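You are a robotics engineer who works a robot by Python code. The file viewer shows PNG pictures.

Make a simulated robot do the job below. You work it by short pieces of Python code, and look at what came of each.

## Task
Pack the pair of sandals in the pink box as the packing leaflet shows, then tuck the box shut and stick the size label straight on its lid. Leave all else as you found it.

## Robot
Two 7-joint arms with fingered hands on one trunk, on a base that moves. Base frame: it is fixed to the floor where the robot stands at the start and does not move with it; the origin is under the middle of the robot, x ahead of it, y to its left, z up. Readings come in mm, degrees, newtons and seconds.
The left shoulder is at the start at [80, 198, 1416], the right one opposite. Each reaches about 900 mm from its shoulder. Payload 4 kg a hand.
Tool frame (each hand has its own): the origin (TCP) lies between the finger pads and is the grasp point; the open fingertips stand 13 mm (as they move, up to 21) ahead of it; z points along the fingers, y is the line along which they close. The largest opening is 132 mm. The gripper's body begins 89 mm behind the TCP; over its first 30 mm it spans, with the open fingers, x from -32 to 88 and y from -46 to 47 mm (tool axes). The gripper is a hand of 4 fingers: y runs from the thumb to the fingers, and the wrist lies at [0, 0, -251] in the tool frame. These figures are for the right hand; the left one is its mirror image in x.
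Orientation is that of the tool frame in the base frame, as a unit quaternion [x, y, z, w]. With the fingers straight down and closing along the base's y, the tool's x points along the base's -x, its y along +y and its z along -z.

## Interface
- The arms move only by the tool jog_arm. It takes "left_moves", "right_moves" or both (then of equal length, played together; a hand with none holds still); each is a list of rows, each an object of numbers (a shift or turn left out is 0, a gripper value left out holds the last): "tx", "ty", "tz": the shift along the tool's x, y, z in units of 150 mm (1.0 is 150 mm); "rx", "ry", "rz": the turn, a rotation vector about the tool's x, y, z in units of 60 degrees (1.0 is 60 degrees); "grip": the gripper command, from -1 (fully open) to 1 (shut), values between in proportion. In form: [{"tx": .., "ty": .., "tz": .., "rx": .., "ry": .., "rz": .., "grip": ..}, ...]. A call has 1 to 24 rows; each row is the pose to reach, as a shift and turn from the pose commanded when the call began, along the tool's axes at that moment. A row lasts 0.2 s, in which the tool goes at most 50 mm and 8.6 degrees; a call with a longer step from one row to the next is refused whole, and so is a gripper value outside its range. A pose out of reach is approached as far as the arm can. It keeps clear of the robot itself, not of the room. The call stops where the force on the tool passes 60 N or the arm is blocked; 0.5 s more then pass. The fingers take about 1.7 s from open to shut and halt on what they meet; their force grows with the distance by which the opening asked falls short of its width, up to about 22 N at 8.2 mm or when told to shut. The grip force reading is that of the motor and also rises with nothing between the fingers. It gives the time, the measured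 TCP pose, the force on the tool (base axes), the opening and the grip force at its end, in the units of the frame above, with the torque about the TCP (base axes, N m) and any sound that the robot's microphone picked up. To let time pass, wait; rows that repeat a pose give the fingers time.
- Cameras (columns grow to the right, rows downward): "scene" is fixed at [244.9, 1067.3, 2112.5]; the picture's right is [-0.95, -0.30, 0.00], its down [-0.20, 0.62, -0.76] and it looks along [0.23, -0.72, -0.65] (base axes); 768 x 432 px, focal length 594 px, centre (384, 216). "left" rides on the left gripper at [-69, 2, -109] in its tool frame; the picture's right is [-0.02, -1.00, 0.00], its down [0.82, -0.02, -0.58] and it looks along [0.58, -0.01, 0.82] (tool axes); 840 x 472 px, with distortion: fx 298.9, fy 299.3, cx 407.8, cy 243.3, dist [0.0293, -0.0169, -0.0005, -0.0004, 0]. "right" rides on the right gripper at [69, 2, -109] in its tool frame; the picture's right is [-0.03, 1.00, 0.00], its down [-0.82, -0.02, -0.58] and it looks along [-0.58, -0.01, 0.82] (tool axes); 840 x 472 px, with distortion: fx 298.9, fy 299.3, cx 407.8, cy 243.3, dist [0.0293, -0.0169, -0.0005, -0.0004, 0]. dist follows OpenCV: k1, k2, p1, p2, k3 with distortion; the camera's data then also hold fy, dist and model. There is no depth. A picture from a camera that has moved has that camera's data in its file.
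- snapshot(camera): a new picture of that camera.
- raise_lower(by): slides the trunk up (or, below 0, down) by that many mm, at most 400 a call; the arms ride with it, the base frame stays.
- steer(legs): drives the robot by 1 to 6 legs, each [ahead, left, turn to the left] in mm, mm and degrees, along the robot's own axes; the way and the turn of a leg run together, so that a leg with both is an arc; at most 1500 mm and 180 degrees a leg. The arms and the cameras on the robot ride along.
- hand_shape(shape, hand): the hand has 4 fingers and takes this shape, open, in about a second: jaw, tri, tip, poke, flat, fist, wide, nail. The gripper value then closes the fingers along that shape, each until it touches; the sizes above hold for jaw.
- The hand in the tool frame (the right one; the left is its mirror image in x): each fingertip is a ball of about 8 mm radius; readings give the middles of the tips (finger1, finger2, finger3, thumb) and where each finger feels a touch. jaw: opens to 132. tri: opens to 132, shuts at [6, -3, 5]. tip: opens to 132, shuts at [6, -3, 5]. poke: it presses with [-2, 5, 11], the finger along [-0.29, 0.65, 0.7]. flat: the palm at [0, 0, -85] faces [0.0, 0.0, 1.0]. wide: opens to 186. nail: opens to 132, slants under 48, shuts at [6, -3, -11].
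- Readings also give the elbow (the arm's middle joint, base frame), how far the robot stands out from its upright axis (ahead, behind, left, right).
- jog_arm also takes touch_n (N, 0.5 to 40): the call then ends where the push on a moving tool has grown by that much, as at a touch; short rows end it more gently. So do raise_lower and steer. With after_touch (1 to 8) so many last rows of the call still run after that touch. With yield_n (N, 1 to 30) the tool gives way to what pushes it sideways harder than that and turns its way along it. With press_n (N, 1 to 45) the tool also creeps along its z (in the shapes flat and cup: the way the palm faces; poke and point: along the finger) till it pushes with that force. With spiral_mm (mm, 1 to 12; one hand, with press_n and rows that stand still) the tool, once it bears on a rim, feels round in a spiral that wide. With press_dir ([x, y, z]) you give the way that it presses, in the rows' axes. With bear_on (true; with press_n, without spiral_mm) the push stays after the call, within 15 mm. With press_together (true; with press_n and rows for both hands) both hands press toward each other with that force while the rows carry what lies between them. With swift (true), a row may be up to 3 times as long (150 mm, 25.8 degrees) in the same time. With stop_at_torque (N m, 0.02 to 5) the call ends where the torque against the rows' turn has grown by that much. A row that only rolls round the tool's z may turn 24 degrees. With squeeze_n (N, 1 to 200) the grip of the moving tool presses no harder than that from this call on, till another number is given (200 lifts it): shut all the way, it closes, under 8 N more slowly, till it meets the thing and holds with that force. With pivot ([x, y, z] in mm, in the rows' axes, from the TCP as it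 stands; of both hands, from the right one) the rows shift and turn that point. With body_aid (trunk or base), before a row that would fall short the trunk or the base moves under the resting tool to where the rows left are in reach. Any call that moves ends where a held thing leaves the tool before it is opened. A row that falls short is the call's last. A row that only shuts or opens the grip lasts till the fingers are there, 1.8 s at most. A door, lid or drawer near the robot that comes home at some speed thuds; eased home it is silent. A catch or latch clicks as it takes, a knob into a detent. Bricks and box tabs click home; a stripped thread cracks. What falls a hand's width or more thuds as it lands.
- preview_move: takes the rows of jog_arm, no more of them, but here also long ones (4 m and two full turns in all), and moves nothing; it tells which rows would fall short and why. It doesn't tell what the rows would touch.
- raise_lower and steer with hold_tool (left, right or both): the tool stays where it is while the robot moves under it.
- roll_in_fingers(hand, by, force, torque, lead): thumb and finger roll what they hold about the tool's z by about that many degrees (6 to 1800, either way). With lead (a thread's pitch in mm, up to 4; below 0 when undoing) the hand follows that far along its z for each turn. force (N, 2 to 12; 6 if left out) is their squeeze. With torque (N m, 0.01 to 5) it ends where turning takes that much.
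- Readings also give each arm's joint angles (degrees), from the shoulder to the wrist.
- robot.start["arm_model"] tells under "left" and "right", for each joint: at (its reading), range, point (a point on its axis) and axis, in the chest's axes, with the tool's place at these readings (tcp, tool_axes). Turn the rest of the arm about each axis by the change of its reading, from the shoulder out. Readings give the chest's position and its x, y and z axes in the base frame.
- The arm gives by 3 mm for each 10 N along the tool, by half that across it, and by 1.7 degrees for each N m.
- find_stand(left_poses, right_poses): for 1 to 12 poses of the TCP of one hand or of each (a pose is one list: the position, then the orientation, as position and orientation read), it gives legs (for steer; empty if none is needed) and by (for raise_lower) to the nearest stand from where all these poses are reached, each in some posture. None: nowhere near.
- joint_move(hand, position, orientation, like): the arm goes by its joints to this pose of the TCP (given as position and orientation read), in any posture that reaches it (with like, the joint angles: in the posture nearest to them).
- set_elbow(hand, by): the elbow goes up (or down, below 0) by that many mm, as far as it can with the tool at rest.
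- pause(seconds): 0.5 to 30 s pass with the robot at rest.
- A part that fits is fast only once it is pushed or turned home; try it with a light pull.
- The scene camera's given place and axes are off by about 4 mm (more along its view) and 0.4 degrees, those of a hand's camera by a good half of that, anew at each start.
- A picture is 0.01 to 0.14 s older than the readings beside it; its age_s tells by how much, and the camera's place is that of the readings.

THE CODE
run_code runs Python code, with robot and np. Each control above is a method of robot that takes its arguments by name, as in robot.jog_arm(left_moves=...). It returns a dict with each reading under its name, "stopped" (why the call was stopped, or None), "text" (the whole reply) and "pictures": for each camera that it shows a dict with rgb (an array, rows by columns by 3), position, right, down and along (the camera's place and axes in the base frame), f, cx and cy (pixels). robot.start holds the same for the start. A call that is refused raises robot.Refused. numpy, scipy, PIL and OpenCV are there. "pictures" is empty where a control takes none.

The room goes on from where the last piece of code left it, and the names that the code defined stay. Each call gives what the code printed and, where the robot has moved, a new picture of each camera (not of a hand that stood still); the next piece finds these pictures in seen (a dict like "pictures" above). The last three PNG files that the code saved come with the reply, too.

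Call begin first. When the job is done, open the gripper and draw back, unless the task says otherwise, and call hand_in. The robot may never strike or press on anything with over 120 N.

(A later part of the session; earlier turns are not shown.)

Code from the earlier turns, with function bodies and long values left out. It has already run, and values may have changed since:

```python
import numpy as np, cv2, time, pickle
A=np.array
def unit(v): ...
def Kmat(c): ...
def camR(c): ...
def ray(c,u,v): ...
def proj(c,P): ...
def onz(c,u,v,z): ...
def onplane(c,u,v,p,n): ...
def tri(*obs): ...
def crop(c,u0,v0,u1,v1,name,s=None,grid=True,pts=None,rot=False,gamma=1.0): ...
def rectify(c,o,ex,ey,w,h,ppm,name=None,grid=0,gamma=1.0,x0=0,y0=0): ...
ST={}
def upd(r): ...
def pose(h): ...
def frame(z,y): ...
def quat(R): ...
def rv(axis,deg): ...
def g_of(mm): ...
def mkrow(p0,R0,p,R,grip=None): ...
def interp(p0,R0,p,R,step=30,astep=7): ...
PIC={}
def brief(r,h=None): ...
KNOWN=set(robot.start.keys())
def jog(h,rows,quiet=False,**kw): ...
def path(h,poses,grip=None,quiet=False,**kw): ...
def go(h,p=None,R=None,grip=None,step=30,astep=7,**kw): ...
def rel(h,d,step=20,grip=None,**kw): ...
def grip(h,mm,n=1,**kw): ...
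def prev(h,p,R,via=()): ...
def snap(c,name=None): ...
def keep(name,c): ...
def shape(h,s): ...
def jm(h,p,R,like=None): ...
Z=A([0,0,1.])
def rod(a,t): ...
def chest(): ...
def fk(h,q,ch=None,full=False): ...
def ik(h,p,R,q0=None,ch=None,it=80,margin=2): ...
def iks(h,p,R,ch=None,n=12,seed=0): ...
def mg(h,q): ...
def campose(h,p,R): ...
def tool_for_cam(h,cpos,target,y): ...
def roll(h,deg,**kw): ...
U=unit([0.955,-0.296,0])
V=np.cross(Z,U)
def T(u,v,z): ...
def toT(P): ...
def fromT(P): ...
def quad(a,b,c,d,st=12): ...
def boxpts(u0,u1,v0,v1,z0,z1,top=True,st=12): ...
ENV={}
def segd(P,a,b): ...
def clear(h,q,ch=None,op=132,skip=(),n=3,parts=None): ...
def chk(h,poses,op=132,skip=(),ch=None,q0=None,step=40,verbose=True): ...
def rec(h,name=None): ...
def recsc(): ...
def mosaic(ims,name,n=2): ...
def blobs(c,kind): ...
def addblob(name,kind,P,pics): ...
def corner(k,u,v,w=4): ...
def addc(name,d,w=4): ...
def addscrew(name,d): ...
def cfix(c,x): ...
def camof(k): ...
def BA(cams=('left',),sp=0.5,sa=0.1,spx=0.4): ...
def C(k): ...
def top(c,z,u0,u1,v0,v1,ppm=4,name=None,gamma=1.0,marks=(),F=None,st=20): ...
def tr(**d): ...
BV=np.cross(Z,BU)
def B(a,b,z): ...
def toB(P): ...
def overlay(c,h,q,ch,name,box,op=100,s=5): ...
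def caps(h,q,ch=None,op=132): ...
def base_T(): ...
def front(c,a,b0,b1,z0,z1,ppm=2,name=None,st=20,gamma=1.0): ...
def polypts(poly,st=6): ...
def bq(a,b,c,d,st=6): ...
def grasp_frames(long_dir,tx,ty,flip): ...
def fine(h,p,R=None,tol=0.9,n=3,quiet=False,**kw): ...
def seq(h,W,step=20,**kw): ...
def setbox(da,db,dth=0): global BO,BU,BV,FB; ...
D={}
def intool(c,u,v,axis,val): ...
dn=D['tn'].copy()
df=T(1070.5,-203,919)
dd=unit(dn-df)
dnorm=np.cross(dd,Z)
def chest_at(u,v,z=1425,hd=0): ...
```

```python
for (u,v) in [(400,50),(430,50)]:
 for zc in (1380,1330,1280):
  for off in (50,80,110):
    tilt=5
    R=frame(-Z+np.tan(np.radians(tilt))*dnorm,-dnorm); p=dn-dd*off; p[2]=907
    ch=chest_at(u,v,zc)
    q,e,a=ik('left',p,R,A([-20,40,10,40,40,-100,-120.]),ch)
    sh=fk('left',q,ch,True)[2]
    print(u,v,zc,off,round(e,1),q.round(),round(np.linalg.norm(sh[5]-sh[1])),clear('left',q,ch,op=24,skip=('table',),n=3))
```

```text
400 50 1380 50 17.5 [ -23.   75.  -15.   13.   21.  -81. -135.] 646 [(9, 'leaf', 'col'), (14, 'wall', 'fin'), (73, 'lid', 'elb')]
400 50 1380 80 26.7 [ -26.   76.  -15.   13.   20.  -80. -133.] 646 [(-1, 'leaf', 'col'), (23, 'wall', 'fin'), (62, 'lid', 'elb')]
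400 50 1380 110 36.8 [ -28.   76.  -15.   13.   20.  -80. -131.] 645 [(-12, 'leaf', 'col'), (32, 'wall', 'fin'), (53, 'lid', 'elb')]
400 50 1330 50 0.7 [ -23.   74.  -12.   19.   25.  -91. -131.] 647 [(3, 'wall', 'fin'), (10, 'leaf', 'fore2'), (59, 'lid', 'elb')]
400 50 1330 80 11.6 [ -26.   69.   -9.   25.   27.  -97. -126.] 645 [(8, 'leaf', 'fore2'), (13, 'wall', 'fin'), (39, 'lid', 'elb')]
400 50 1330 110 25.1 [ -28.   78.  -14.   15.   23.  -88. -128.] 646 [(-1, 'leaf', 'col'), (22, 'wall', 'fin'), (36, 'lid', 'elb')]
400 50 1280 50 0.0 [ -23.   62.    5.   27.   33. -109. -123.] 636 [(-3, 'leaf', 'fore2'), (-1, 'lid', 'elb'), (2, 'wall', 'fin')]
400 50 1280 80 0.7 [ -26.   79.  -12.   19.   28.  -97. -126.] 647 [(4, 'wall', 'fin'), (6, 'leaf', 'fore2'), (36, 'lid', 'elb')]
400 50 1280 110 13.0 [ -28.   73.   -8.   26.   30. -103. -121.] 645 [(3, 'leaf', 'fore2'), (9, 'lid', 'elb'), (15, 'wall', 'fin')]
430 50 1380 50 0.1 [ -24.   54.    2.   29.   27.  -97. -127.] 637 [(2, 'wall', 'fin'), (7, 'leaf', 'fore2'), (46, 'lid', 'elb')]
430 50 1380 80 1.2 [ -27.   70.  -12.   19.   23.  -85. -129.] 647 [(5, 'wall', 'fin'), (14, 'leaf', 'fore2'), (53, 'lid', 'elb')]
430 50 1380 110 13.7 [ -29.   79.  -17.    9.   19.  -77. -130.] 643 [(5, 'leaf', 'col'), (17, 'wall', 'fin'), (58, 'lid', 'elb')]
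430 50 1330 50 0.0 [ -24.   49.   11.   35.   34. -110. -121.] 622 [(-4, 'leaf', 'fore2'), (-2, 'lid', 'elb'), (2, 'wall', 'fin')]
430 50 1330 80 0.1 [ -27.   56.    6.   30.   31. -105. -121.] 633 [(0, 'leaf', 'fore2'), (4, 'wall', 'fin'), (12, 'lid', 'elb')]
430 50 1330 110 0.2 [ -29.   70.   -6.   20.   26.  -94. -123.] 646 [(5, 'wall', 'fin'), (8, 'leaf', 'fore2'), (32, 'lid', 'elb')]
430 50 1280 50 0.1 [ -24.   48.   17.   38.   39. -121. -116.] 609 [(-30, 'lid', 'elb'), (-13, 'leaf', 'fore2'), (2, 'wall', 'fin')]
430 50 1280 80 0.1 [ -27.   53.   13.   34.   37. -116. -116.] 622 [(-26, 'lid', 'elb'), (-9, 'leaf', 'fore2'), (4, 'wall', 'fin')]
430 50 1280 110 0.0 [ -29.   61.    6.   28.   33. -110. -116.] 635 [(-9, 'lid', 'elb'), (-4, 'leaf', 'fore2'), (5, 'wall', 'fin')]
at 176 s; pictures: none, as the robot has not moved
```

```python
lib6=r'''
def caps(h,q,ch=None,op=132):
    p,R,pts,axs=fk(h,q,ch,True); s=1 if h=='right' else -1
    t=lambda x,y,z:p+R@A([s*x,y,z])
    C=[('sh',pts[1]-axs[1]*30,pts[1]+axs[1]*30,72),('up1',pts[1],pts[2],58),('j3',pts[2]-axs[2]*30,pts[2]+axs[2]*30,62),('up2',pts[2],pts[3],52),('elb',pts[3]-axs[3]*25,pts[3]+axs[3]*25,58),('fore',pts[3],pts[4],48),('fore2',pts[4],pts[5],39),('wr',pts[5],pts[5],49),('col',t(0,0,-240),t(0,0,-160),37),('cam',t(20,0,-150),t(72,2,-115),20),('knob',t(-35,0,-150),t(-35,0,-130),14)]
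    for x in(-16,16):
        for y in(-1,1): C.append(('palm',t(x,y*20,-150),t(x,y*28,-105),19))
    w=op/2+8; k=np.interp(op,[0,25,41,70,132],[34,43,49,52,64]); d=np.interp(op,[0,25,41,70,132],[22,34,42,50,70])
    for x in(-18,18):
        for y in(-1,1):
            C.append(('fin',t(x,y*30,-95),t(x,y*k,-48),12)); C.append(('fin',t(x,y*k,-48),t(x,y*d,-17),11)); C.append(('tip',t(x,y*d,-17),t(x,y*w,5),8.5))
    return C
'''
open('lib6.py','w').write(lib6); exec(lib6)
for (u,v) in [(430,50),(450,50)]:
 for zc in (1410,1390,1370):
  for off in (40,60):
   for tilt in (5,6.5):
    R=frame(-Z+np.tan(np.radians(tilt))*dnorm,-dnorm); p=dn-dd*off-dnorm*1; p[2]=912
    ch=chest_at(u,v,zc)
    q,e,a=ik('left',p,R,A([-20,60,0,25,30,-90,-120.]),ch)
    sh=fk('left',q,ch,True)[2]
    print(u,v,zc,off,tilt,round(e,1),q.round(),round(np.linalg.norm(sh[5]-sh[1])),clear('left',q,ch,op=16,skip=('table',),n=3))
print(ST['right_joint angles'],toT(pose('right')[0]),base_T())
for p in [T(175,-560,1050),T(230,-540,1030),T(150,-540,1000)]: chk('right',[(p,frame(-Z,U))],op=10)
```

```text
430 50 1410 40 5 0.2 [ -23.   56.   -2.   26.   25.  -91. -131.] 642 [(0, 'wall', 'fin'), (19, 'leaf', 'fore2'), (71, 'lid', 'elb')]
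430 50 1410 40 6.5 0.2 [ -24.   51.    2.   30.   25.  -92. -130.] 636 [(1, 'wall', 'fin'), (15, 'leaf', 'fore2'), (62, 'lid', 'elb')]
430 50 1410 60 5 1.5 [ -25.   67.  -12.   19.   21.  -82. -132.] 647 [(2, 'wall', 'fin'), (20, 'leaf', 'col'), (69, 'lid', 'elb')]
430 50 1410 60 6.5 0.2 [ -25.   59.   -4.   24.   23.  -87. -130.] 644 [(2, 'wall', 'fin'), (16, 'leaf', 'col'), (61, 'lid', 'elb')]
430 50 1390 40 5 0.0 [ -23.   52.    4.   30.   28.  -97. -128.] 635 [(0, 'wall', 'fin'), (14, 'leaf', 'fore2'), (50, 'lid', 'elb')]
430 50 1390 40 6.5 0.1 [ -24.   48.    7.   33.   27.  -98. -127.] 629 [(1, 'wall', 'fin'), (11, 'leaf', 'fore2'), (40, 'lid', 'elb')]
430 50 1390 60 5 0.2 [ -25.   58.   -1.   25.   26.  -93. -128.] 642 [(1, 'wall', 'fin'), (17, 'leaf', 'fore2'), (59, 'lid', 'elb')]
430 50 1390 60 6.5 0.1 [ -25.   53.    3.   29.   26.  -95. -127.] 636 [(2, 'wall', 'fin'), (13, 'leaf', 'fore2'), (49, 'lid', 'elb')]
430 50 1370 40 5 0.1 [ -23.   49.    9.   33.   30. -103. -126.] 628 [(0, 'wall', 'fin'), (10, 'leaf', 'fore2'), (30, 'lid', 'elb')]
430 50 1370 40 6.5 0.0 [ -24.   46.   11.   35.   30. -103. -125.] 622 [(1, 'wall', 'fin'), (7, 'leaf', 'fore2'), (22, 'lid', 'elb')]
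430 50 1370 60 5 0.1 [ -25.   54.    5.   29.   29.  -99. -125.] 635 [(1, 'wall', 'fin'), (12, 'leaf', 'fore2'), (39, 'lid', 'elb')]
430 50 1370 60 6.5 0.2 [ -25.   50.    7.   32.   28. -100. -125.] 629 [(2, 'wall', 'fin'), (10, 'leaf', 'fore2'), (29, 'lid', 'elb')]
450 50 1410 40 5 0.0 [ -24.   44.    8.   35.   28.  -99. -126.] 625 [(0, 'wall', 'fin'), (13, 'leaf', 'fore2'), (46, 'lid', 'elb')]
450 50 1410 40 6.5 0.0 [ -24.   41.   10.   37.   28.  -99. -126.] 620 [(1, 'wall', 'fin'), (10, 'leaf', 'fore2'), (38, 'lid', 'elb')]
450 50 1410 60 5 0.0 [ -26.   48.    5.   31.   27.  -96. -126.] 633 [(1, 'wall', 'fin'), (15, 'leaf', 'fore2'), (54, 'lid', 'elb')]
450 50 1410 60 6.5 0.0 [ -26.   45.    7.   34.   26.  -96. -125.] 627 [(2, 'wall', 'fin'), (12, 'leaf', 'fore2'), (45, 'lid', 'elb')]
450 50 1390 40 5 0.0 [ -24.   42.   12.   37.   31. -104. -124.] 618 [(0, 'wall', 'fin'), (9, 'leaf', 'fore2'), (27, 'lid', 'elb')]
450 50 1390 40 6.5 0.0 [ -24.   39.   13.   39.   30. -104. -124.] 612 [(1, 'wall', 'fin'), (7, 'leaf', 'fore2'), (20, 'lid', 'elb')]
450 50 1390 60 5 0.0 [ -26.   45.    9.   34.   29. -101. -124.] 625 [(1, 'wall', 'fin'), (11, 'leaf', 'fore2'), (34, 'lid', 'elb')]
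450 50 1390 60 6.5 0.0 [ -26.   43.   11.   37.   29. -102. -123.] 620 [(2, 'wall', 'fin'), (9, 'leaf', 'fore2'), (26, 'lid', 'elb')]
450 50 1370 40 5 0.0 [ -24.   40.   15.   39.   33. -109. -122.] 610 [(0, 'wall', 'fin'), (5, 'leaf', 'fore2'), (11, 'lid', 'elb')]
450 50 1370 40 6.5 0.0 [ -24.   38.   16.   41.   32. -109. -122.] 605 [(1, 'wall', 'fin'), (3, 'leaf', 'fore2'), (5, 'lid', 'elb')]
450 50 1370 60 5 0.0 [ -26.   44.   13.   36.   32. -106. -121.] 618 [(1, 'wall', 'fin'), (7, 'leaf', 'fore2'), (16, 'lid', 'elb')]
450 50 1370 60 6.5 0.0 [ -26.   41.   14.   38.   31. -106. -121.] 613 [(2, 'wall', 'fin'), (5, 'leaf', 'fore2'), (9, 'lid', 'elb')]
[56.6, -57.0, 91.4, 81.4, 113.1, 155.8, -20.0] [ 402.5 -508.5 1031.8] [ 173.6  -82.4 1394.5]
[ 175. -560. 1050.] q [105. -53.  93.  78. 108. 162.   2.] err 2.2 worst [(82, 'shelf', 'knob'), (304, 'box', 'elb'), (357, 'table', 'elb')] end [(82, 'shelf', 'knob'), (304, 'box', 'elb'), (357, 'table', 'elb')]
[ 230. -540. 1030.] q [ 94. -56.  85.  89. 108. 162.  13.] err 0.0 worst [(102, 'shelf', 'knob'), (291, 'box', 'elb'), (342, 'table', 'elb')] end [(102, 'shelf', 'knob'), (291, 'box', 'elb'), (342, 'table', 'elb')]
[ 150. -540. 1000.] q [105. -47.  74.  89. 108. 158.   4.] err 16.9 worst [(94, 'shelf', 'wr'), (276, 'box', 'elb'), (322, 'table', 'elb')] end [(94, 'shelf', 'wr'), (276, 'box', 'elb'), (322, 'table', 'elb')]
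at 176 s; pictures: none, as the robot has not moved
```

```python
W=[(B(-30,40,1030),frame(-Z,-BV)),(T(590,217,1090),frame(-Z,-U))]
chk('left',W,op=70); seq('left',W,step=25)
grip('right',10,squeeze_n=200); go('right',T(230,-540,1030),frame(-Z,U),step=20)
r=upd(robot.steer(legs=[[0,135,0]])); print(r['stopped'],base_T(),ST['robot x, y, heading'])
```

```text
[ 623.6 -112.  1030. ] q [ -31.  -14.   93.   27.   49. -134.   -8.] err 0.0 worst [(59, 'box', 'tip'), (60, 'lid', 'wr'), (108, 'sandG', 'tip')] end [(76, 'box', 'tip'), (82, 'lid', 'knob'), (123, 'sandG', 'tip')]
[ 590.  217. 1090.] q [  17.  -35.   93.   63.   72. -162. -124.] err 19.4 worst [(66, 'box', 'tip'), (85, 'lid', 'knob'), (104, 'sandG', 'tip')] end [(139, 'sandG', 'tip'), (144, 'lid', 'fin'), (147, 'disp', 'tip')]
{'left hand out of reach, approached as far as the arm can': 'row 9 (row 9: joint 3, 6 at its end (1 is at the shoulder); short by 13.0 mm and 3.0 degrees)'}
left p=[ 603.2  -93.1 1064.8] z=[0.004, -0.001, -1.0] y=[-0.946, -0.325, -0.004] F=[0.4, 0.0, 0.0] M=[0.01, -0.02, 0.0] open=69.6 gf=0.0 | left hand out of reach, approached as far as the arm can: row 9 (row 9: joint 3, 6 at its end (1 is at the shoulder); short by 13.0 mm and 3.0 degrees) | left joints allow a turn about the tool's z of: [100.0, -230.0]
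right p=[ 232.8 -603.9 1031.7] z=[-0.002, 0.001, -1.0] y=[0.513, 0.858, -0.001] F=[-0.2, 0.8, -0.5] M=[-0.02, 0.01, -0.01] open=10.5 gf=0.1 | left_mean force: [0.03, -0.05, -0.01] | right_mean force: [-0.27, 0.12, 0.01] | right joints allow a turn about the tool's z of: [200.0, 0.0]
right p=[  61.4 -584.4 1030.6] z=[-0.001, -0.006, -1.0] y=[0.954, -0.299, 0.001] F=[-0.1, 0.1, 0.2] M=[0.0, 0.02, -0.02] open=10.9 gf=0.1 | right joints allow a turn about the tool's z of: [160.0, -190.0]
None [ 173.7   53.8 1393.6] [182.3, -3.1, -17.5]
at 187 s; pictures: scene, right, left
```

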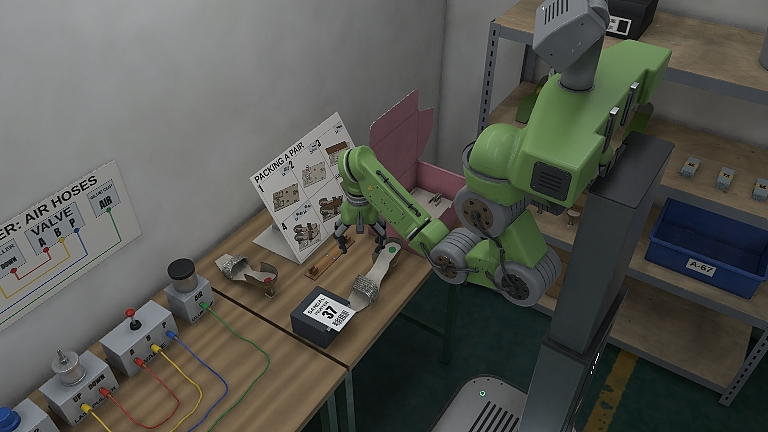

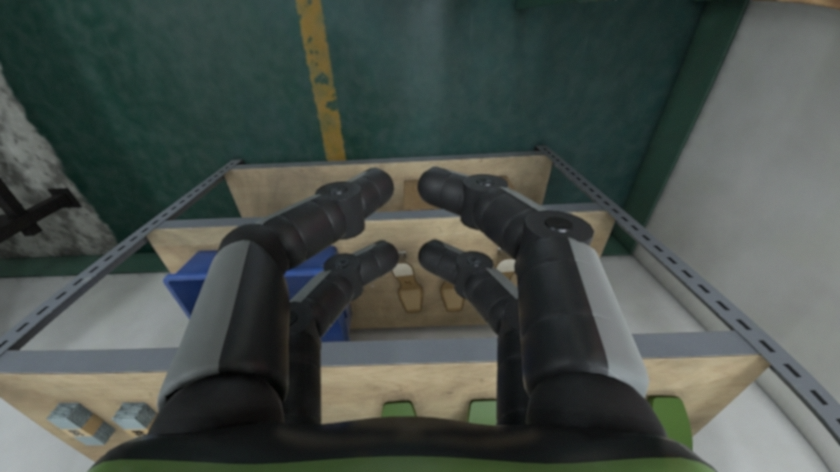

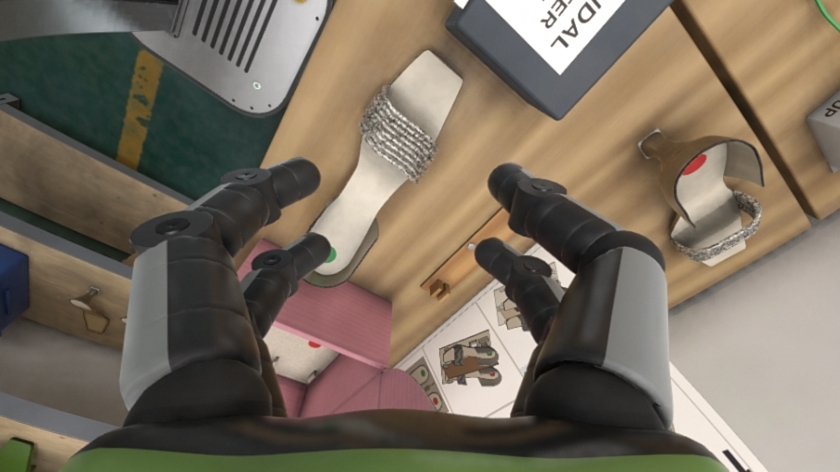

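```python
print(toT(pose('left')[0]))
go('left',T(620,340,1060),frame(-Z,-U-0.5*V),step=20)
r=upd(robot.raise_lower(by=1412-ST['chest position'][2])); print(base_T())
c,Cc=chest()
for d in (0,100,200,260):
    ch=(c+U*d,Cc); print(d,clear('left',A(ST['left_joint angles']),ch,70),clear('right',A(ST['right_joint angles']),ch,10))
```

```text
[ 603.9  225.6 1063.3]
left p=[ 693.1  137.4 1061.5] z=[0.003, 0.003, -1.0] y=[-0.987, -0.163, -0.003] F=[-0.4, -0.6, -0.2] M=[-0.01, 0.02, 0.0] open=69.6 gf=0.0 | left joints allow a turn about the tool's z of: [80.0, -270.0]
[ 173.    51.4 1410.1]
0 [(142, 'disp', 'tip'), (162, 'sandG', 'tip'), (179, 'sandR', 'tip')] [(233, 'shelf', 'knob'), (298, 'box', 'elb'), (331, 'table', 'fin')]
100 [(126, 'sandR', 'tip'), (142, 'disp', 'tip'), (167, 'sandG', 'tip')] [(228, 'box', 'elb'), (233, 'shelf', 'knob'), (257, 'table', 'tip')]
200 [(99, 'gad', 'fin'), (122, 'sandR', 'tip'), (130, 'leaf', 'tip')] [(159, 'box', 'tip'), (206, 'table', 'tip'), (211, 'lid', 'j3')]
260 [(67, 'gad', 'tip'), (106, 'leaf', 'tip'), (121, 'sandR', 'tip')] [(126, 'box', 'tip'), (154, 'lid', 'j3'), (194, 'table', 'tip')]
at 190 s; pictures: scene, right, left
```

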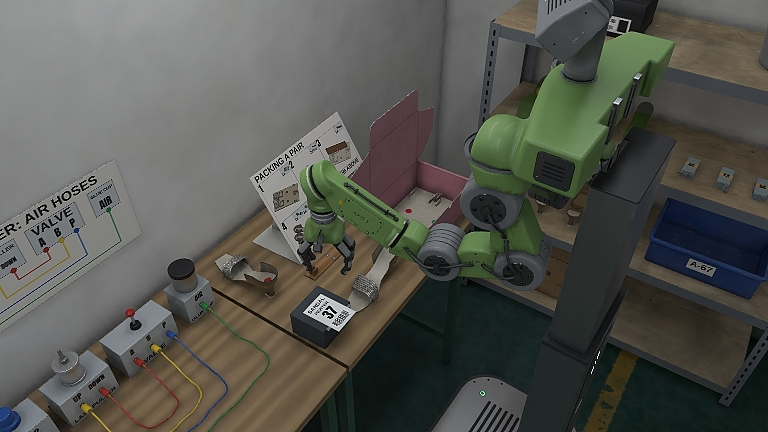

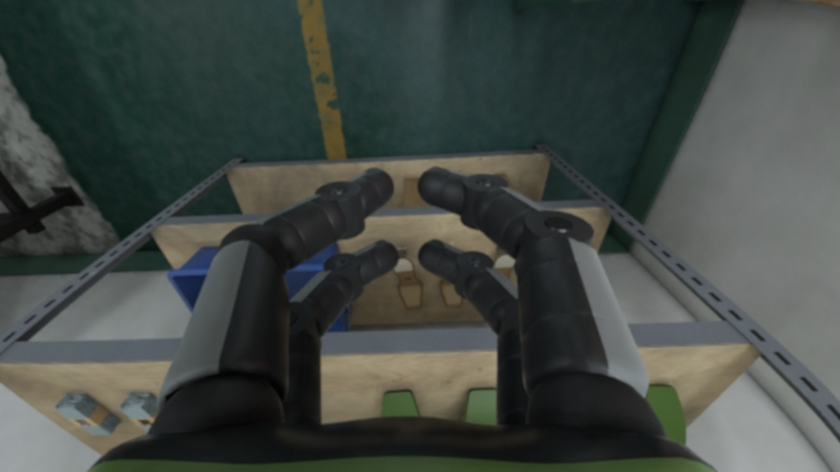

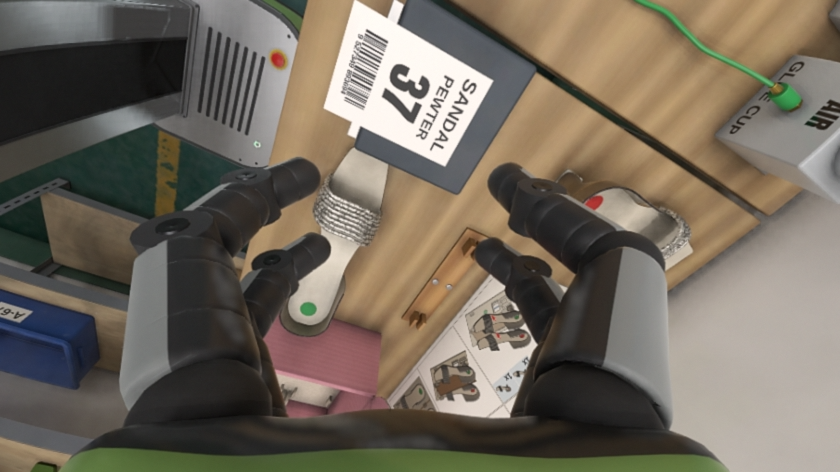

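```python
c=rec('left'); cc=C(c); sc_=C(recsc()); b=base_T()
P,e=tri((cc,278,60),(sc_,*[458,418])); print('estop?',toT(P)-b,e)
P,e=tri((cc,256.5,144),(sc_,483,393)); print('led',toT(P)-b,toT(P),e); zb=P[2]
for uv in [(185,115),(196,5),(262,166),(160,124),(285,25),(299,10)]: print(uv,toT(onz(cc,*uv,zb))-b)
print('table front',toT(onz(cc,300,25,850)),toT(onz(cc,243,245,850)))
crop(sc_,420,300,660,432,'a.png',s=5)
```

```text
estop? [  153.4   116.4 -1032.7] [41.2 41.2]
led [  139.3  -127.6 -1153.6] [312.3 -76.1 256.5] [0.1 0.1]
(185, 115) [  -60.2  -141.3 -1153.6]
(196, 5) [  -61.7   143.5 -1153.6]
(262, 166) [  169.6  -190.4 -1153.6]
(160, 124) [ -122.6  -203.5 -1153.6]
(285, 25) [  139.3   206.9 -1153.6]
(299, 10) [  161.6   252.5 -1153.6]
table front [499.7 352.9 850. ] [501.3  74.1 850. ]
at 190 s; pictures: a.png
```

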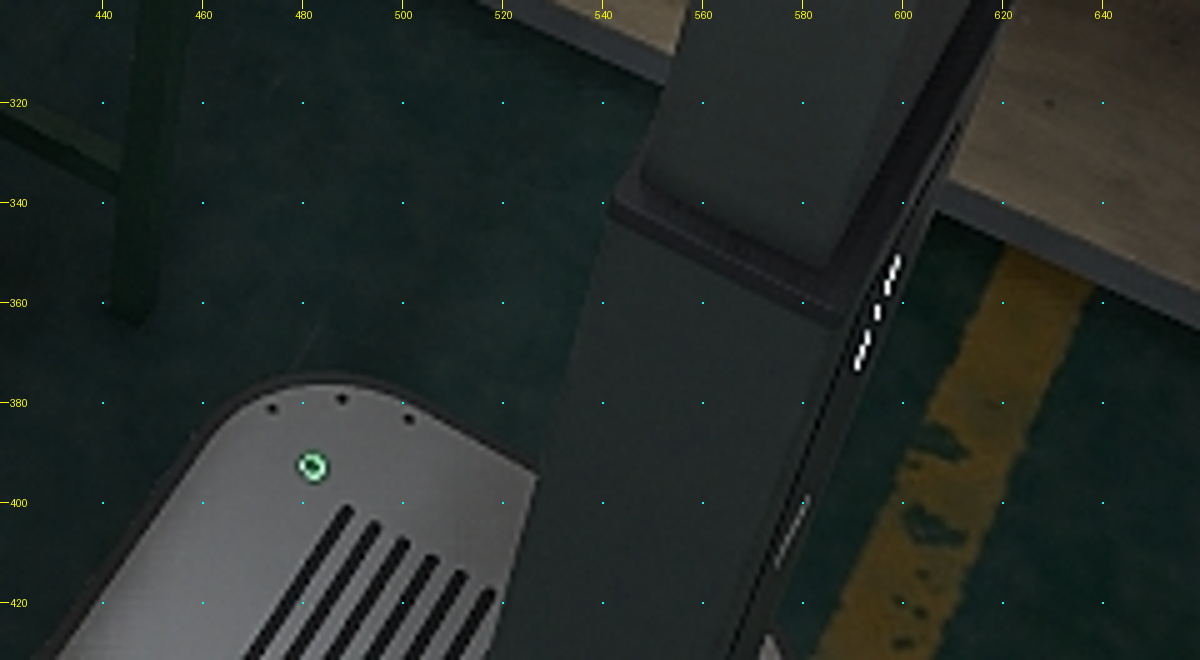

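```python
r=upd(robot.steer(legs=[[267,0,0]])); print(r['stopped'],base_T(),ST['robot x, y, heading'],[k for k in r if k not in KNOWN])
def Rdiv(t,ty=0): return frame(-Z+np.tan(np.radians(t))*dnorm,-dnorm)@rv([0,1,0],ty)
def DP(s,n,z): 
    P=dn+dd*s+dnorm*n; P[2]=z; return P
W=[(T(960,330,1060),frame(-Z,-U)),(T(1045,320,1050),Rdiv(3)),(T(1055,290,990),Rdiv(3)),(DP(130,-10,960),Rdiv(3.5)),(DP(40,-7,945),Rdiv(4)),(DP(-45,-5,940),Rdiv(4)),(DP(-45,-3,912),Rdiv(4))]
chk('left',W,op=18,skip=('table',),step=20);
```

```text
None [ 443.7   51.4 1409.8] [435.8, -78.5, -17.6] []
[ 960.  330. 1060.] q [  11.   -3.   68.   53.   72. -162. -119.] err 0.1 worst [(70, 'leaf', 'fin'), (84, 'gad', 'tip'), (100, 'wall', 'fin')] end [(70, 'leaf', 'fin'), (84, 'gad', 'tip'), (100, 'wall', 'fin')]
[1045.  320. 1050.] q [   8.   20.   42.   53.   60. -147. -130.] err 0.0 worst [(18, 'wall', 'fin'), (62, 'leaf', 'fin'), (91, 'sandR', 'tip')] end [(18, 'wall', 'fin'), (62, 'leaf', 'fin'), (91, 'sandR', 'tip')]
[1055.  290.  990.] q [   5.   22.   30.   56.   49. -133. -137.] err 0.0 worst [(9, 'wall', 'fin'), (31, 'sandR', 'tip'), (39, 'leaf', 'palm')] end [(9, 'wall', 'fin'), (31, 'sandR', 'tip'), (39, 'leaf', 'palm')]
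[1068.6  181.8  960. ] q [  -7.   27.   24.   52.   42. -123. -132.] err 0.0 worst [(-1, 'wall', 'fin'), (32, 'leaf', 'palm'), (71, 'lid', 'elb')] end [(-1, 'wall', 'fin'), (32, 'leaf', 'palm'), (71, 'lid', 'elb')]
[1069.7   91.7  945. ] q [ -16.   33.   19.   46.   37. -115. -127.] err 0.0 worst [(-2, 'wall', 'fin'), (32, 'leaf', 'palm'), (64, 'lid', 'elb')] end [(0, 'wall', 'fin'), (29, 'leaf', 'col'), (45, 'lid', 'elb')]
[1069.9    6.7  940. ] q [ -24.   44.   10.   36.   32. -105. -123.] err 0.0 worst [(0, 'wall', 'fin'), (28, 'leaf', 'col'), (43, 'lid', 'elb')] end [(2, 'wall', 'fin'), (24, 'leaf', 'col'), (52, 'lid', 'elb')]
[1071.9    6.7  912. ] q [ -24.   49.    4.   32.   28.  -97. -127.] err 0.1 worst [(0, 'wall', 'fin'), (24, 'leaf', 'col'), (54, 'lid', 'elb')] end [(0, 'wall', 'fin'), (16, 'leaf', 'fore2'), (57, 'lid', 'elb')]
at 192 s; pictures: scene, right, left
```

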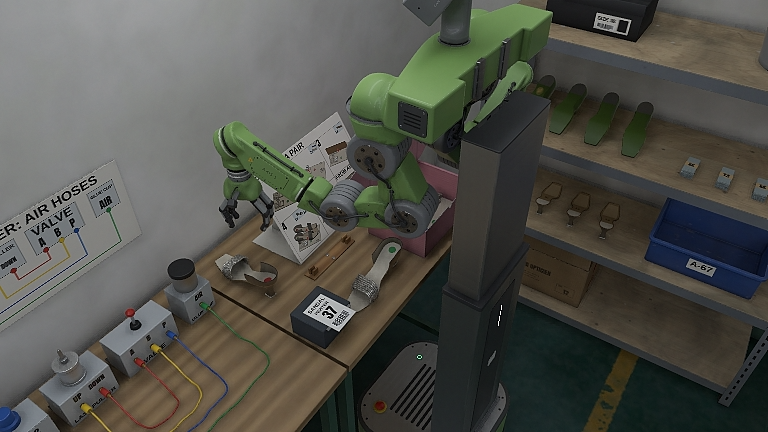

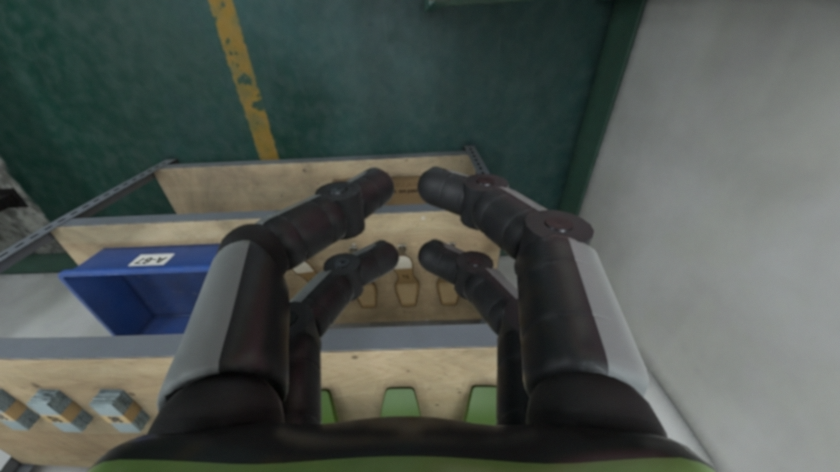

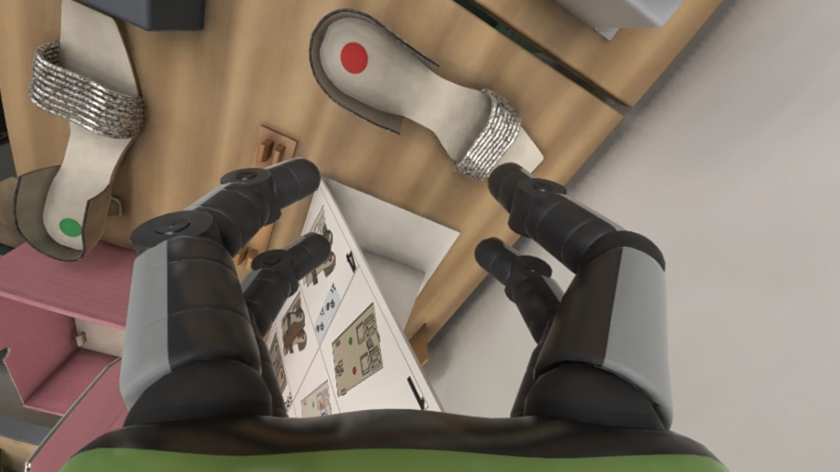

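```python
grip('left',18,squeeze_n=200)
W=[(T(960,330,1060),frame(-Z,-U)),(T(1045,320,1050),Rdiv(2)),(T(1048,290,995),Rdiv(2)),(T(1052,180,965),Rdiv(2)),(T(1055,95,955),Rdiv(2.5))]
chk('left',W,op=18,skip=('table',),step=20)
seq('left',W[:1],step=15); seq('left',W[1:],step=10,touch_n=3)
c=rec('left','D1'); crop(c,300,60,520,400,'a.png',s=3); print(ST['left_joint angles'],base_T(),clear('left',A(ST['left_joint angles']),op=18))
```

```text
left p=[ 948.1   56.1 1079.2] z=[0.005, 0.003, -1.0] y=[-0.987, -0.163, -0.006] F=[0.0, 0.5, 0.2] M=[-0.02, 0.02, -0.01] open=17.2 gf=0.0 | left_mean force: [0.01, -0.1, -0.09] | right_mean force: [-0.05, -0.01, -0.13] | left joints allow a turn about the tool's z of: [80.0, -270.0]
[ 960.  330. 1060.] q [  11.   -3.   68.   53.   72. -161. -119.] err 0.1 worst [(70, 'leaf', 'fin'), (84, 'gad', 'tip'), (100, 'wall', 'fin')] end [(70, 'leaf', 'fin'), (84, 'gad', 'tip'), (100, 'wall', 'fin')]
[1045.  320. 1050.] q [   9.   21.   41.   52.   60. -147. -130.] err 0.0 worst [(17, 'wall', 'fin'), (62, 'leaf', 'fin'), (91, 'sandR', 'tip')] end [(17, 'wall', 'fin'), (62, 'leaf', 'fin'), (91, 'sandR', 'tip')]
[1048.  290.  995.] q [   5.   22.   32.   55.   51. -136. -135.] err 0.0 worst [(15, 'wall', 'fin'), (40, 'leaf', 'palm'), (50, 'sandR', 'tip')] end [(15, 'wall', 'fin'), (36, 'leaf', 'palm'), (37, 'sandR', 'tip')]
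[1052.  180.  965.] q [  -7.   24.   27.   53.   45. -127. -129.] err 0.0 worst [(13, 'wall', 'fin'), (18, 'leaf', 'palm'), (75, 'sandR', 'tip')] end [(13, 'wall', 'fin'), (19, 'leaf', 'palm'), (69, 'lid', 'elb')]
[1055.   95.  955.] q [ -16.   29.   23.   48.   41. -121. -124.] err 0.0 worst [(13, 'wall', 'fin'), (19, 'leaf', 'palm'), (63, 'lid', 'elb')] end [(13, 'wall', 'fin'), (18, 'leaf', 'palm'), (45, 'lid', 'elb')]
left p=[1016.1   29.8 1059.2] z=[-0.003, 0.0, -1.0] y=[-0.955, 0.296, 0.003] F=[0.4, -0.1, 0.9] M=[0.01, -0.02, -0.01] open=16.5 gf=0.1 | left joints allow a turn about the tool's z of: [50.0, -310.0]
left p=[1037.1 -221.3  955.5] z=[0.047, -0.018, -0.999] y=[-0.947, 0.318, -0.05] F=[0.6, 0.3, -0.2] M=[0.02, 0.0, 0.02] open=16.5 gf=0.1 | left joints allow a turn about the tool's z of: [40.0, -300.0]
[-15.8, 24.4, 36.9, 33.9, 36.3, -112.9, -128.2] [ 443.    48.9 1416.9] [(13, 'wall', 'fin'), (17, 'leaf', 'palm'), (65, 'lid', 'elb')]
at 212 s; pictures: scene, left, a.png
```

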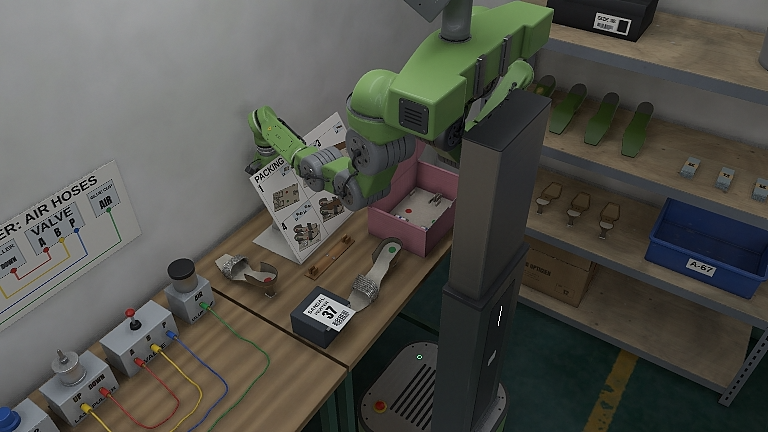

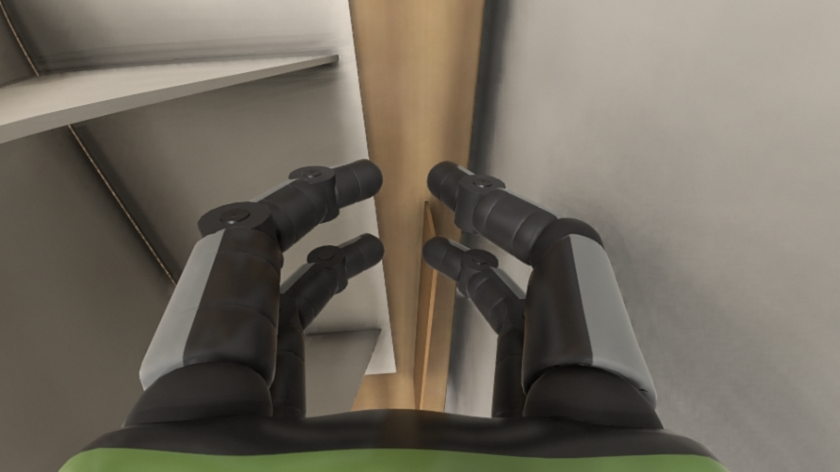

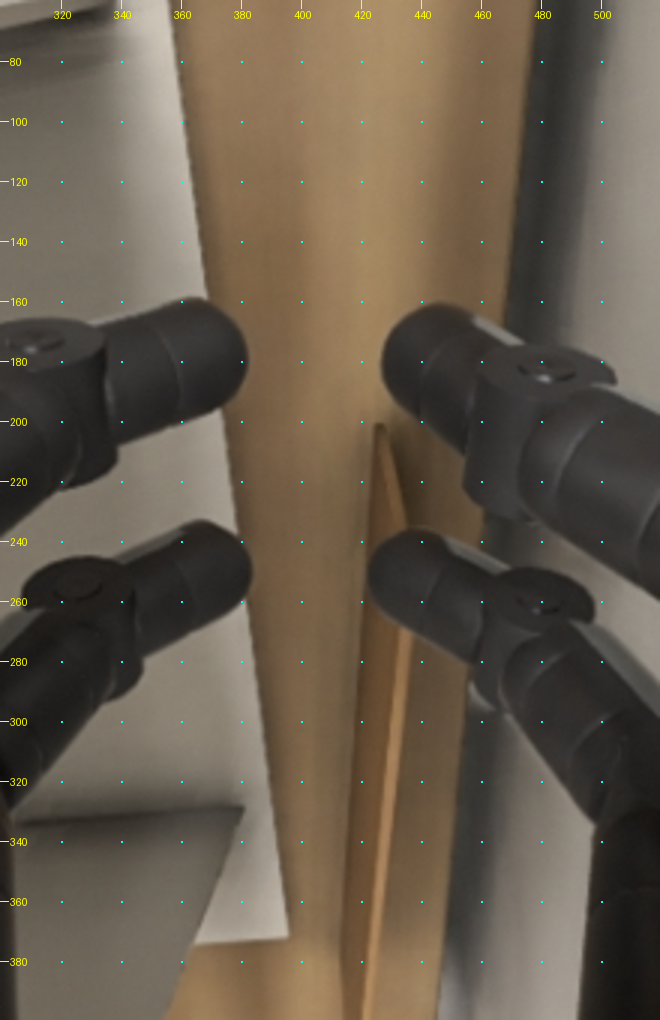

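```python
cc=C('D1')
print(toT(onz(cc,425.7,200.5,850)))
for uv in [(434.5,275),(430,320),(425.3,360),(421.7,397)]: print(toT(onz(cc,*uv,919)))
for uv in [(477,60),(467,165),(455,290),(445.5,395)]: print('edge',toT(onz(cc,*uv,850)))
W=[(T(1058,50,950),Rdiv(3)),(T(1060,5,945),Rdiv(3))]
chk('left',W,op=18,skip=('table',),step=20)
seq('left',W,step=8,touch_n=2.5)
c=rec('left','D2'); crop(c,330,20,500,410,'a.png',s=3); print(ST['left_joint angles'],base_T(),toT(pose('left')[0]),clear('left',A(ST['left_joint angles']),op=18))
```

```text
[1076.3   50.9  850. ]
[1076.4   32.1  919. ]
[1075.5  -11.9  919. ]
[1073.8  -61.5  919. ]
[1072.5 -120.1  919. ]
edge [1104.5  146.8  850. ]
edge [1106.4   80.   850. ]
edge [1109.7  -49.8  850. ]
edge [1115.2 -250.1  850. ]
[1058.   50.  950.] q [ -20.   31.   31.   30.   34. -108. -126.] err 0.0 worst [(11, 'wall', 'fin'), (18, 'leaf', 'col'), (63, 'lid', 'elb')] end [(11, 'wall', 'fin'), (18, 'leaf', 'col'), (63, 'lid', 'elb')]
[1060.    5.  945.] q [ -24.   40.   23.   25.   31. -103. -124.] err 0.0 worst [(11, 'wall', 'fin'), (18, 'leaf', 'col'), (64, 'lid', 'elb')] end [(11, 'wall', 'fin'), (18, 'leaf', 'col'), (71, 'lid', 'elb')]
left p=[1012.7 -309.3  944.3] z=[0.042, -0.014, -0.999] y=[-0.95, 0.308, -0.044] F=[-0.4, -0.8, -0.2] M=[0.0, 0.01, 0.02] open=16.5 gf=0.1 | left joints allow a turn about the tool's z of: [50.0, -300.0]
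[-24.5, 39.6, 23.7, 24.5, 31.0, -103.1, -123.7] [ 443.    48.7 1417.3] [1058.9    4.4  944.3] [(13, 'wall', 'fin'), (16, 'leaf', 'col'), (70, 'lid', 'elb')]
at 217 s; pictures: scene, left, a.png
```

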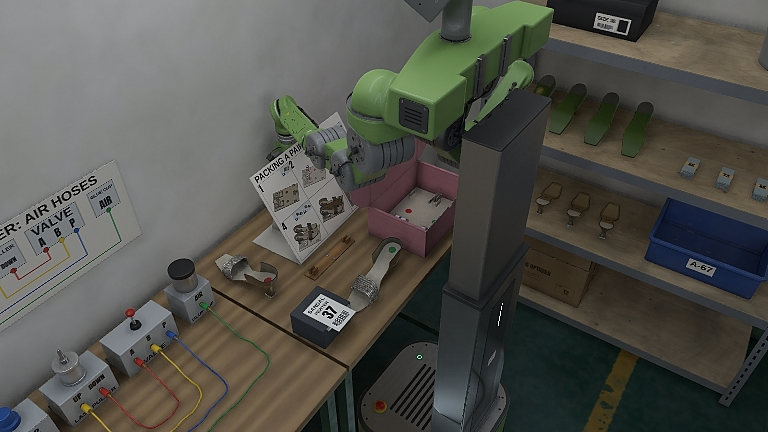

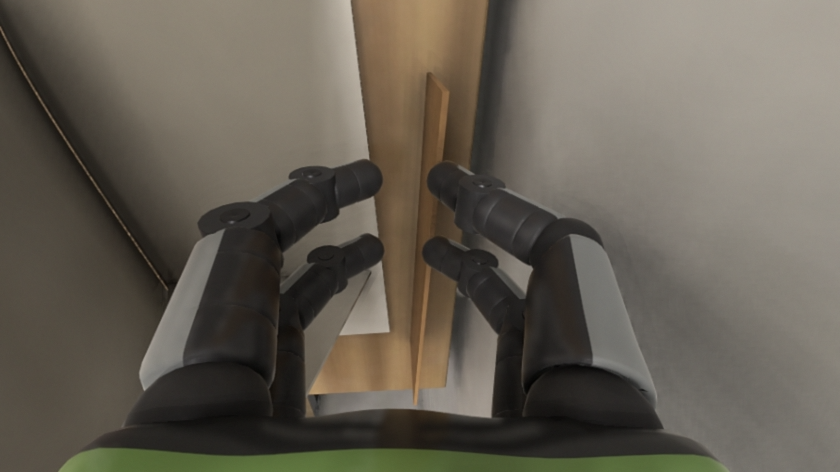

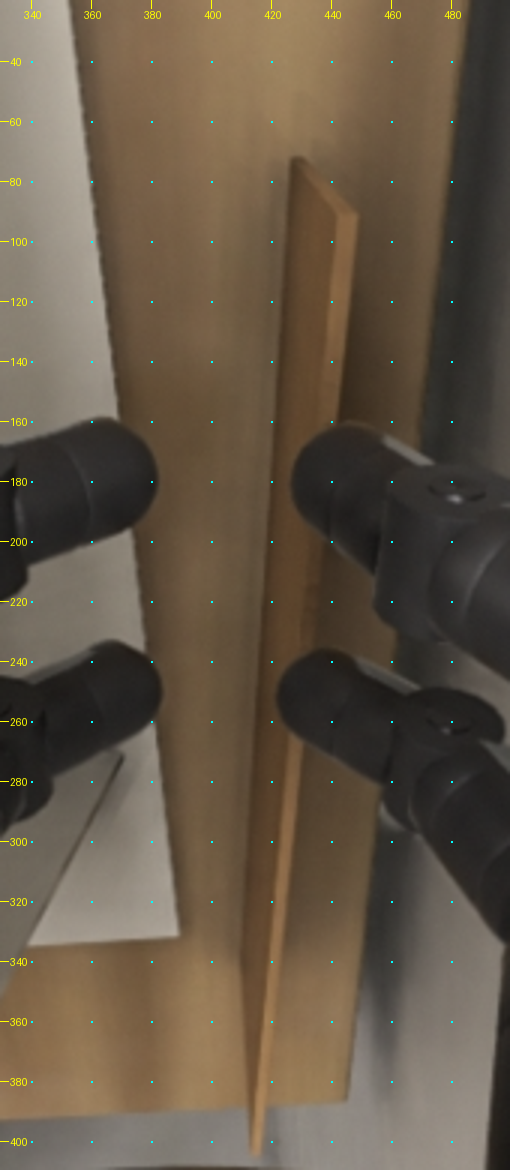

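```python
cc=C('D2')
P,e=tr(D2=(445,90.5),S0=(437,259.5),S1=(433.3,256.3),S2=(429.3,263)); print(toT(P),e)
P2,e=tr(D2=(414.5,404.5),S0=(416.5,325.5),S1=(414,342),S2=(383,353)); print(toT(P2),e)
for uv in [(441.5,90.5),(448.7,91),(441,150),(425.5,290),(414.5,404.5)]: print(toT(onz(cc,*uv,920)))
print(toT(onz(cc,428.5,71.5,850)),toT(onz(cc,410.5,340,850)))
go('left',T(1065,5,943),Rdiv(4.5),step=3,touch_n=2)
r=go('left',T(1075,5,943),Rdiv(4.5),step=1,touch_n=1.8)
print(toT(pose('left')[0]))
c=rec('left','D3'); crop(c,330,20,500,410,'a.png',s=3)
```

```text
[1076.6   49.6  916.5] [1.1 1.5 1.5 1.3]
[1071.8 -214.5  911.5] [1.6 1.4 1.2 0.4]
[1075.7   50.5  920. ]
[1078.7   50.4  920. ]
[1077.4   26.3  920. ]
[1074.6  -61.5  920. ]
[1071.4 -200.8  920. ]
[1077.2   50.5  850. ] [1071.3 -203.6  850. ]
left p=[1019.2 -311.2  944.5] z=[0.078, -0.023, -0.997] y=[-0.945, 0.318, -0.081] F=[-1.0, 0.3, 0.4] M=[0.0, -0.05, 0.0] open=16.5 gf=0.1 | left joints allow a turn about the tool's z of: [50.0, -300.0]
STOPPED: stopped in row 10 (left hand): the force on the tool changed by as much as was asked; the commanded pose now lies on the row's line, as far along as the tool got | left p=[1026.3 -312.2  941.9] z=[0.08, -0.022, -0.997] y=[-0.945, 0.318, -0.082] F=[-2.4, 0.6, 0.0] M=[-0.04, -0.06, 0.05] open=18.5 gf=0.1 | left_touch: [None, None, None, [-18.9, -55.6, -41.3]] | left joints allow a turn about the tool's z of: [40.0, -300.0] | stopped in row 10 (left hand): the force on the tool changed by as much as was asked; the commanded pose now lies on the row's line, as far along as the tool got
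[1072.7    5.6  941.9]
at 221 s; pictures: scene, left, a.png
```

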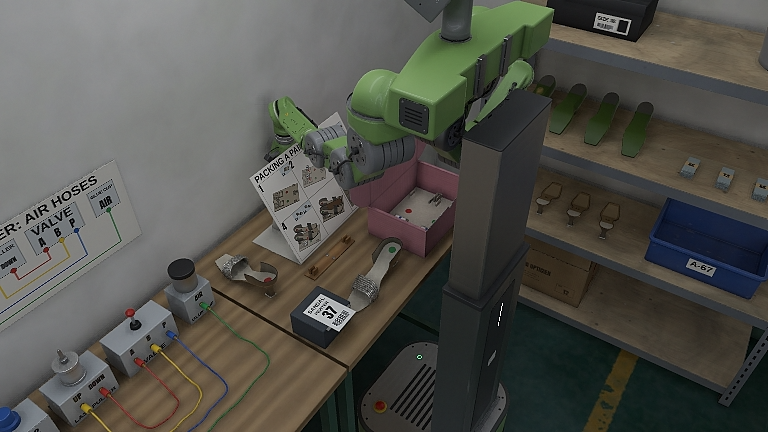

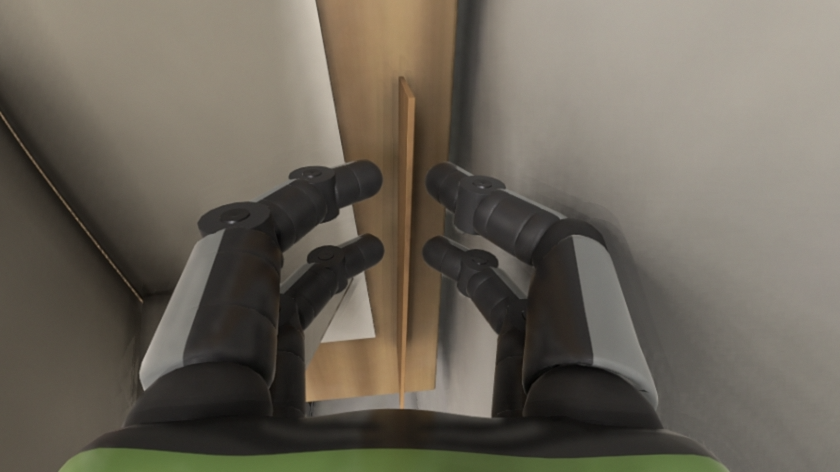

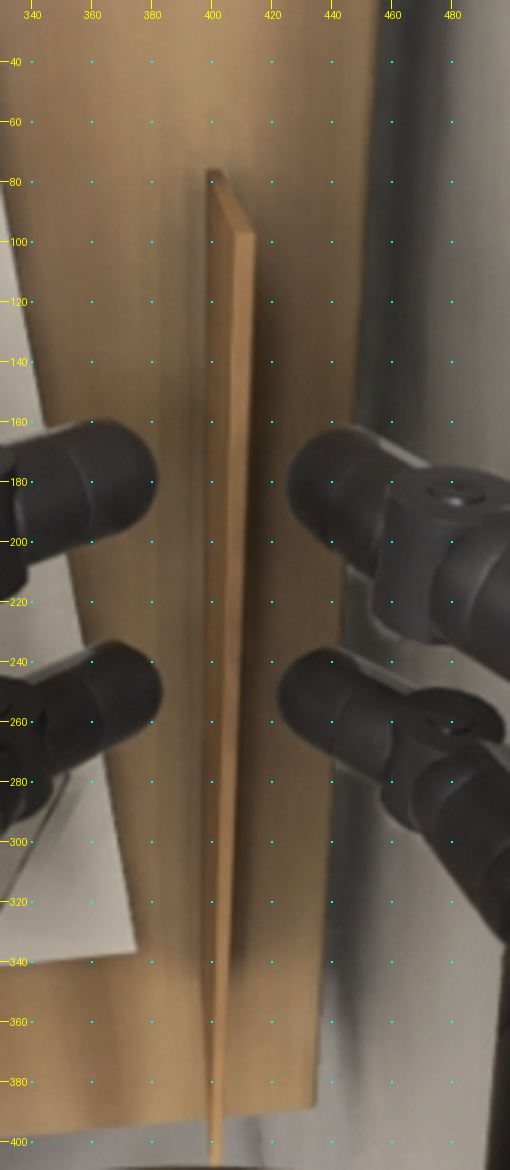

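```python
Rg=rv(Z,1.0)@Rdiv(6.8)
chk('left',[(T(1071.5,0,940),Rg),(T(1071.5,0,910),Rg)],op=18,skip=('table',),step=10)
go('left',T(1070.5,2,941),Rg,step=3,astep=1)
fine('left',T(1071.5,0,936),Rg,touch_n=2.5)
r=rel('left',[0,0,-12],step=2,touch_n=2.5); print(toT(pose('left')[0]))
c=rec('left','D4'); crop(c,330,20,500,410,'a.png',s=3); print(clear('left',A(ST['left_joint angles']),op=18))
```

```text
[1071.5    0.   940. ] q [ -25.   40.   21.   26.   27.  -97. -125.] err 0.0 worst [(3, 'wall', 'fin'), (17, 'leaf', 'col'), (67, 'lid', 'elb')] end [(3, 'wall', 'fin'), (17, 'leaf', 'col'), (67, 'lid', 'elb')]
[1071.5    0.   910. ] q [ -25.   44.   14.   24.   24.  -90. -128.] err 0.0 worst [(3, 'wall', 'fin'), (16, 'leaf', 'col'), (66, 'lid', 'elb')] end [(3, 'wall', 'fin'), (13, 'leaf', 'col'), (66, 'lid', 'elb')]
left p=[1024.1 -314.8  942. ] z=[0.109, -0.036, -0.993] y=[-0.95, 0.291, -0.115] F=[-0.1, 0.6, -0.3] M=[-0.01, 0.01, 0.02] open=17.7 gf=0.0 | left joints allow a turn about the tool's z of: [50.0, -300.0]
left at T [1072.    -0.   936.7] B [420.9 141.  936.7] F [0.2, -0.9, -0.2]
left p=[1022.6 -318.1  924.6] z=[0.119, -0.037, -0.992] y=[-0.946, 0.299, -0.124] F=[0.2, -0.3, 0.3] M=[-0.01, -0.01, 0.03] open=17.4 gf=0.0 | left joints allow a turn about the tool's z of: [40.0, -300.0]
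[1070.9   -1.1  924.6]
[(4, 'wall', 'fin'), (13, 'leaf', 'col'), (60, 'table', 'tip')]
at 224 s; pictures: scene, left, a.png
```

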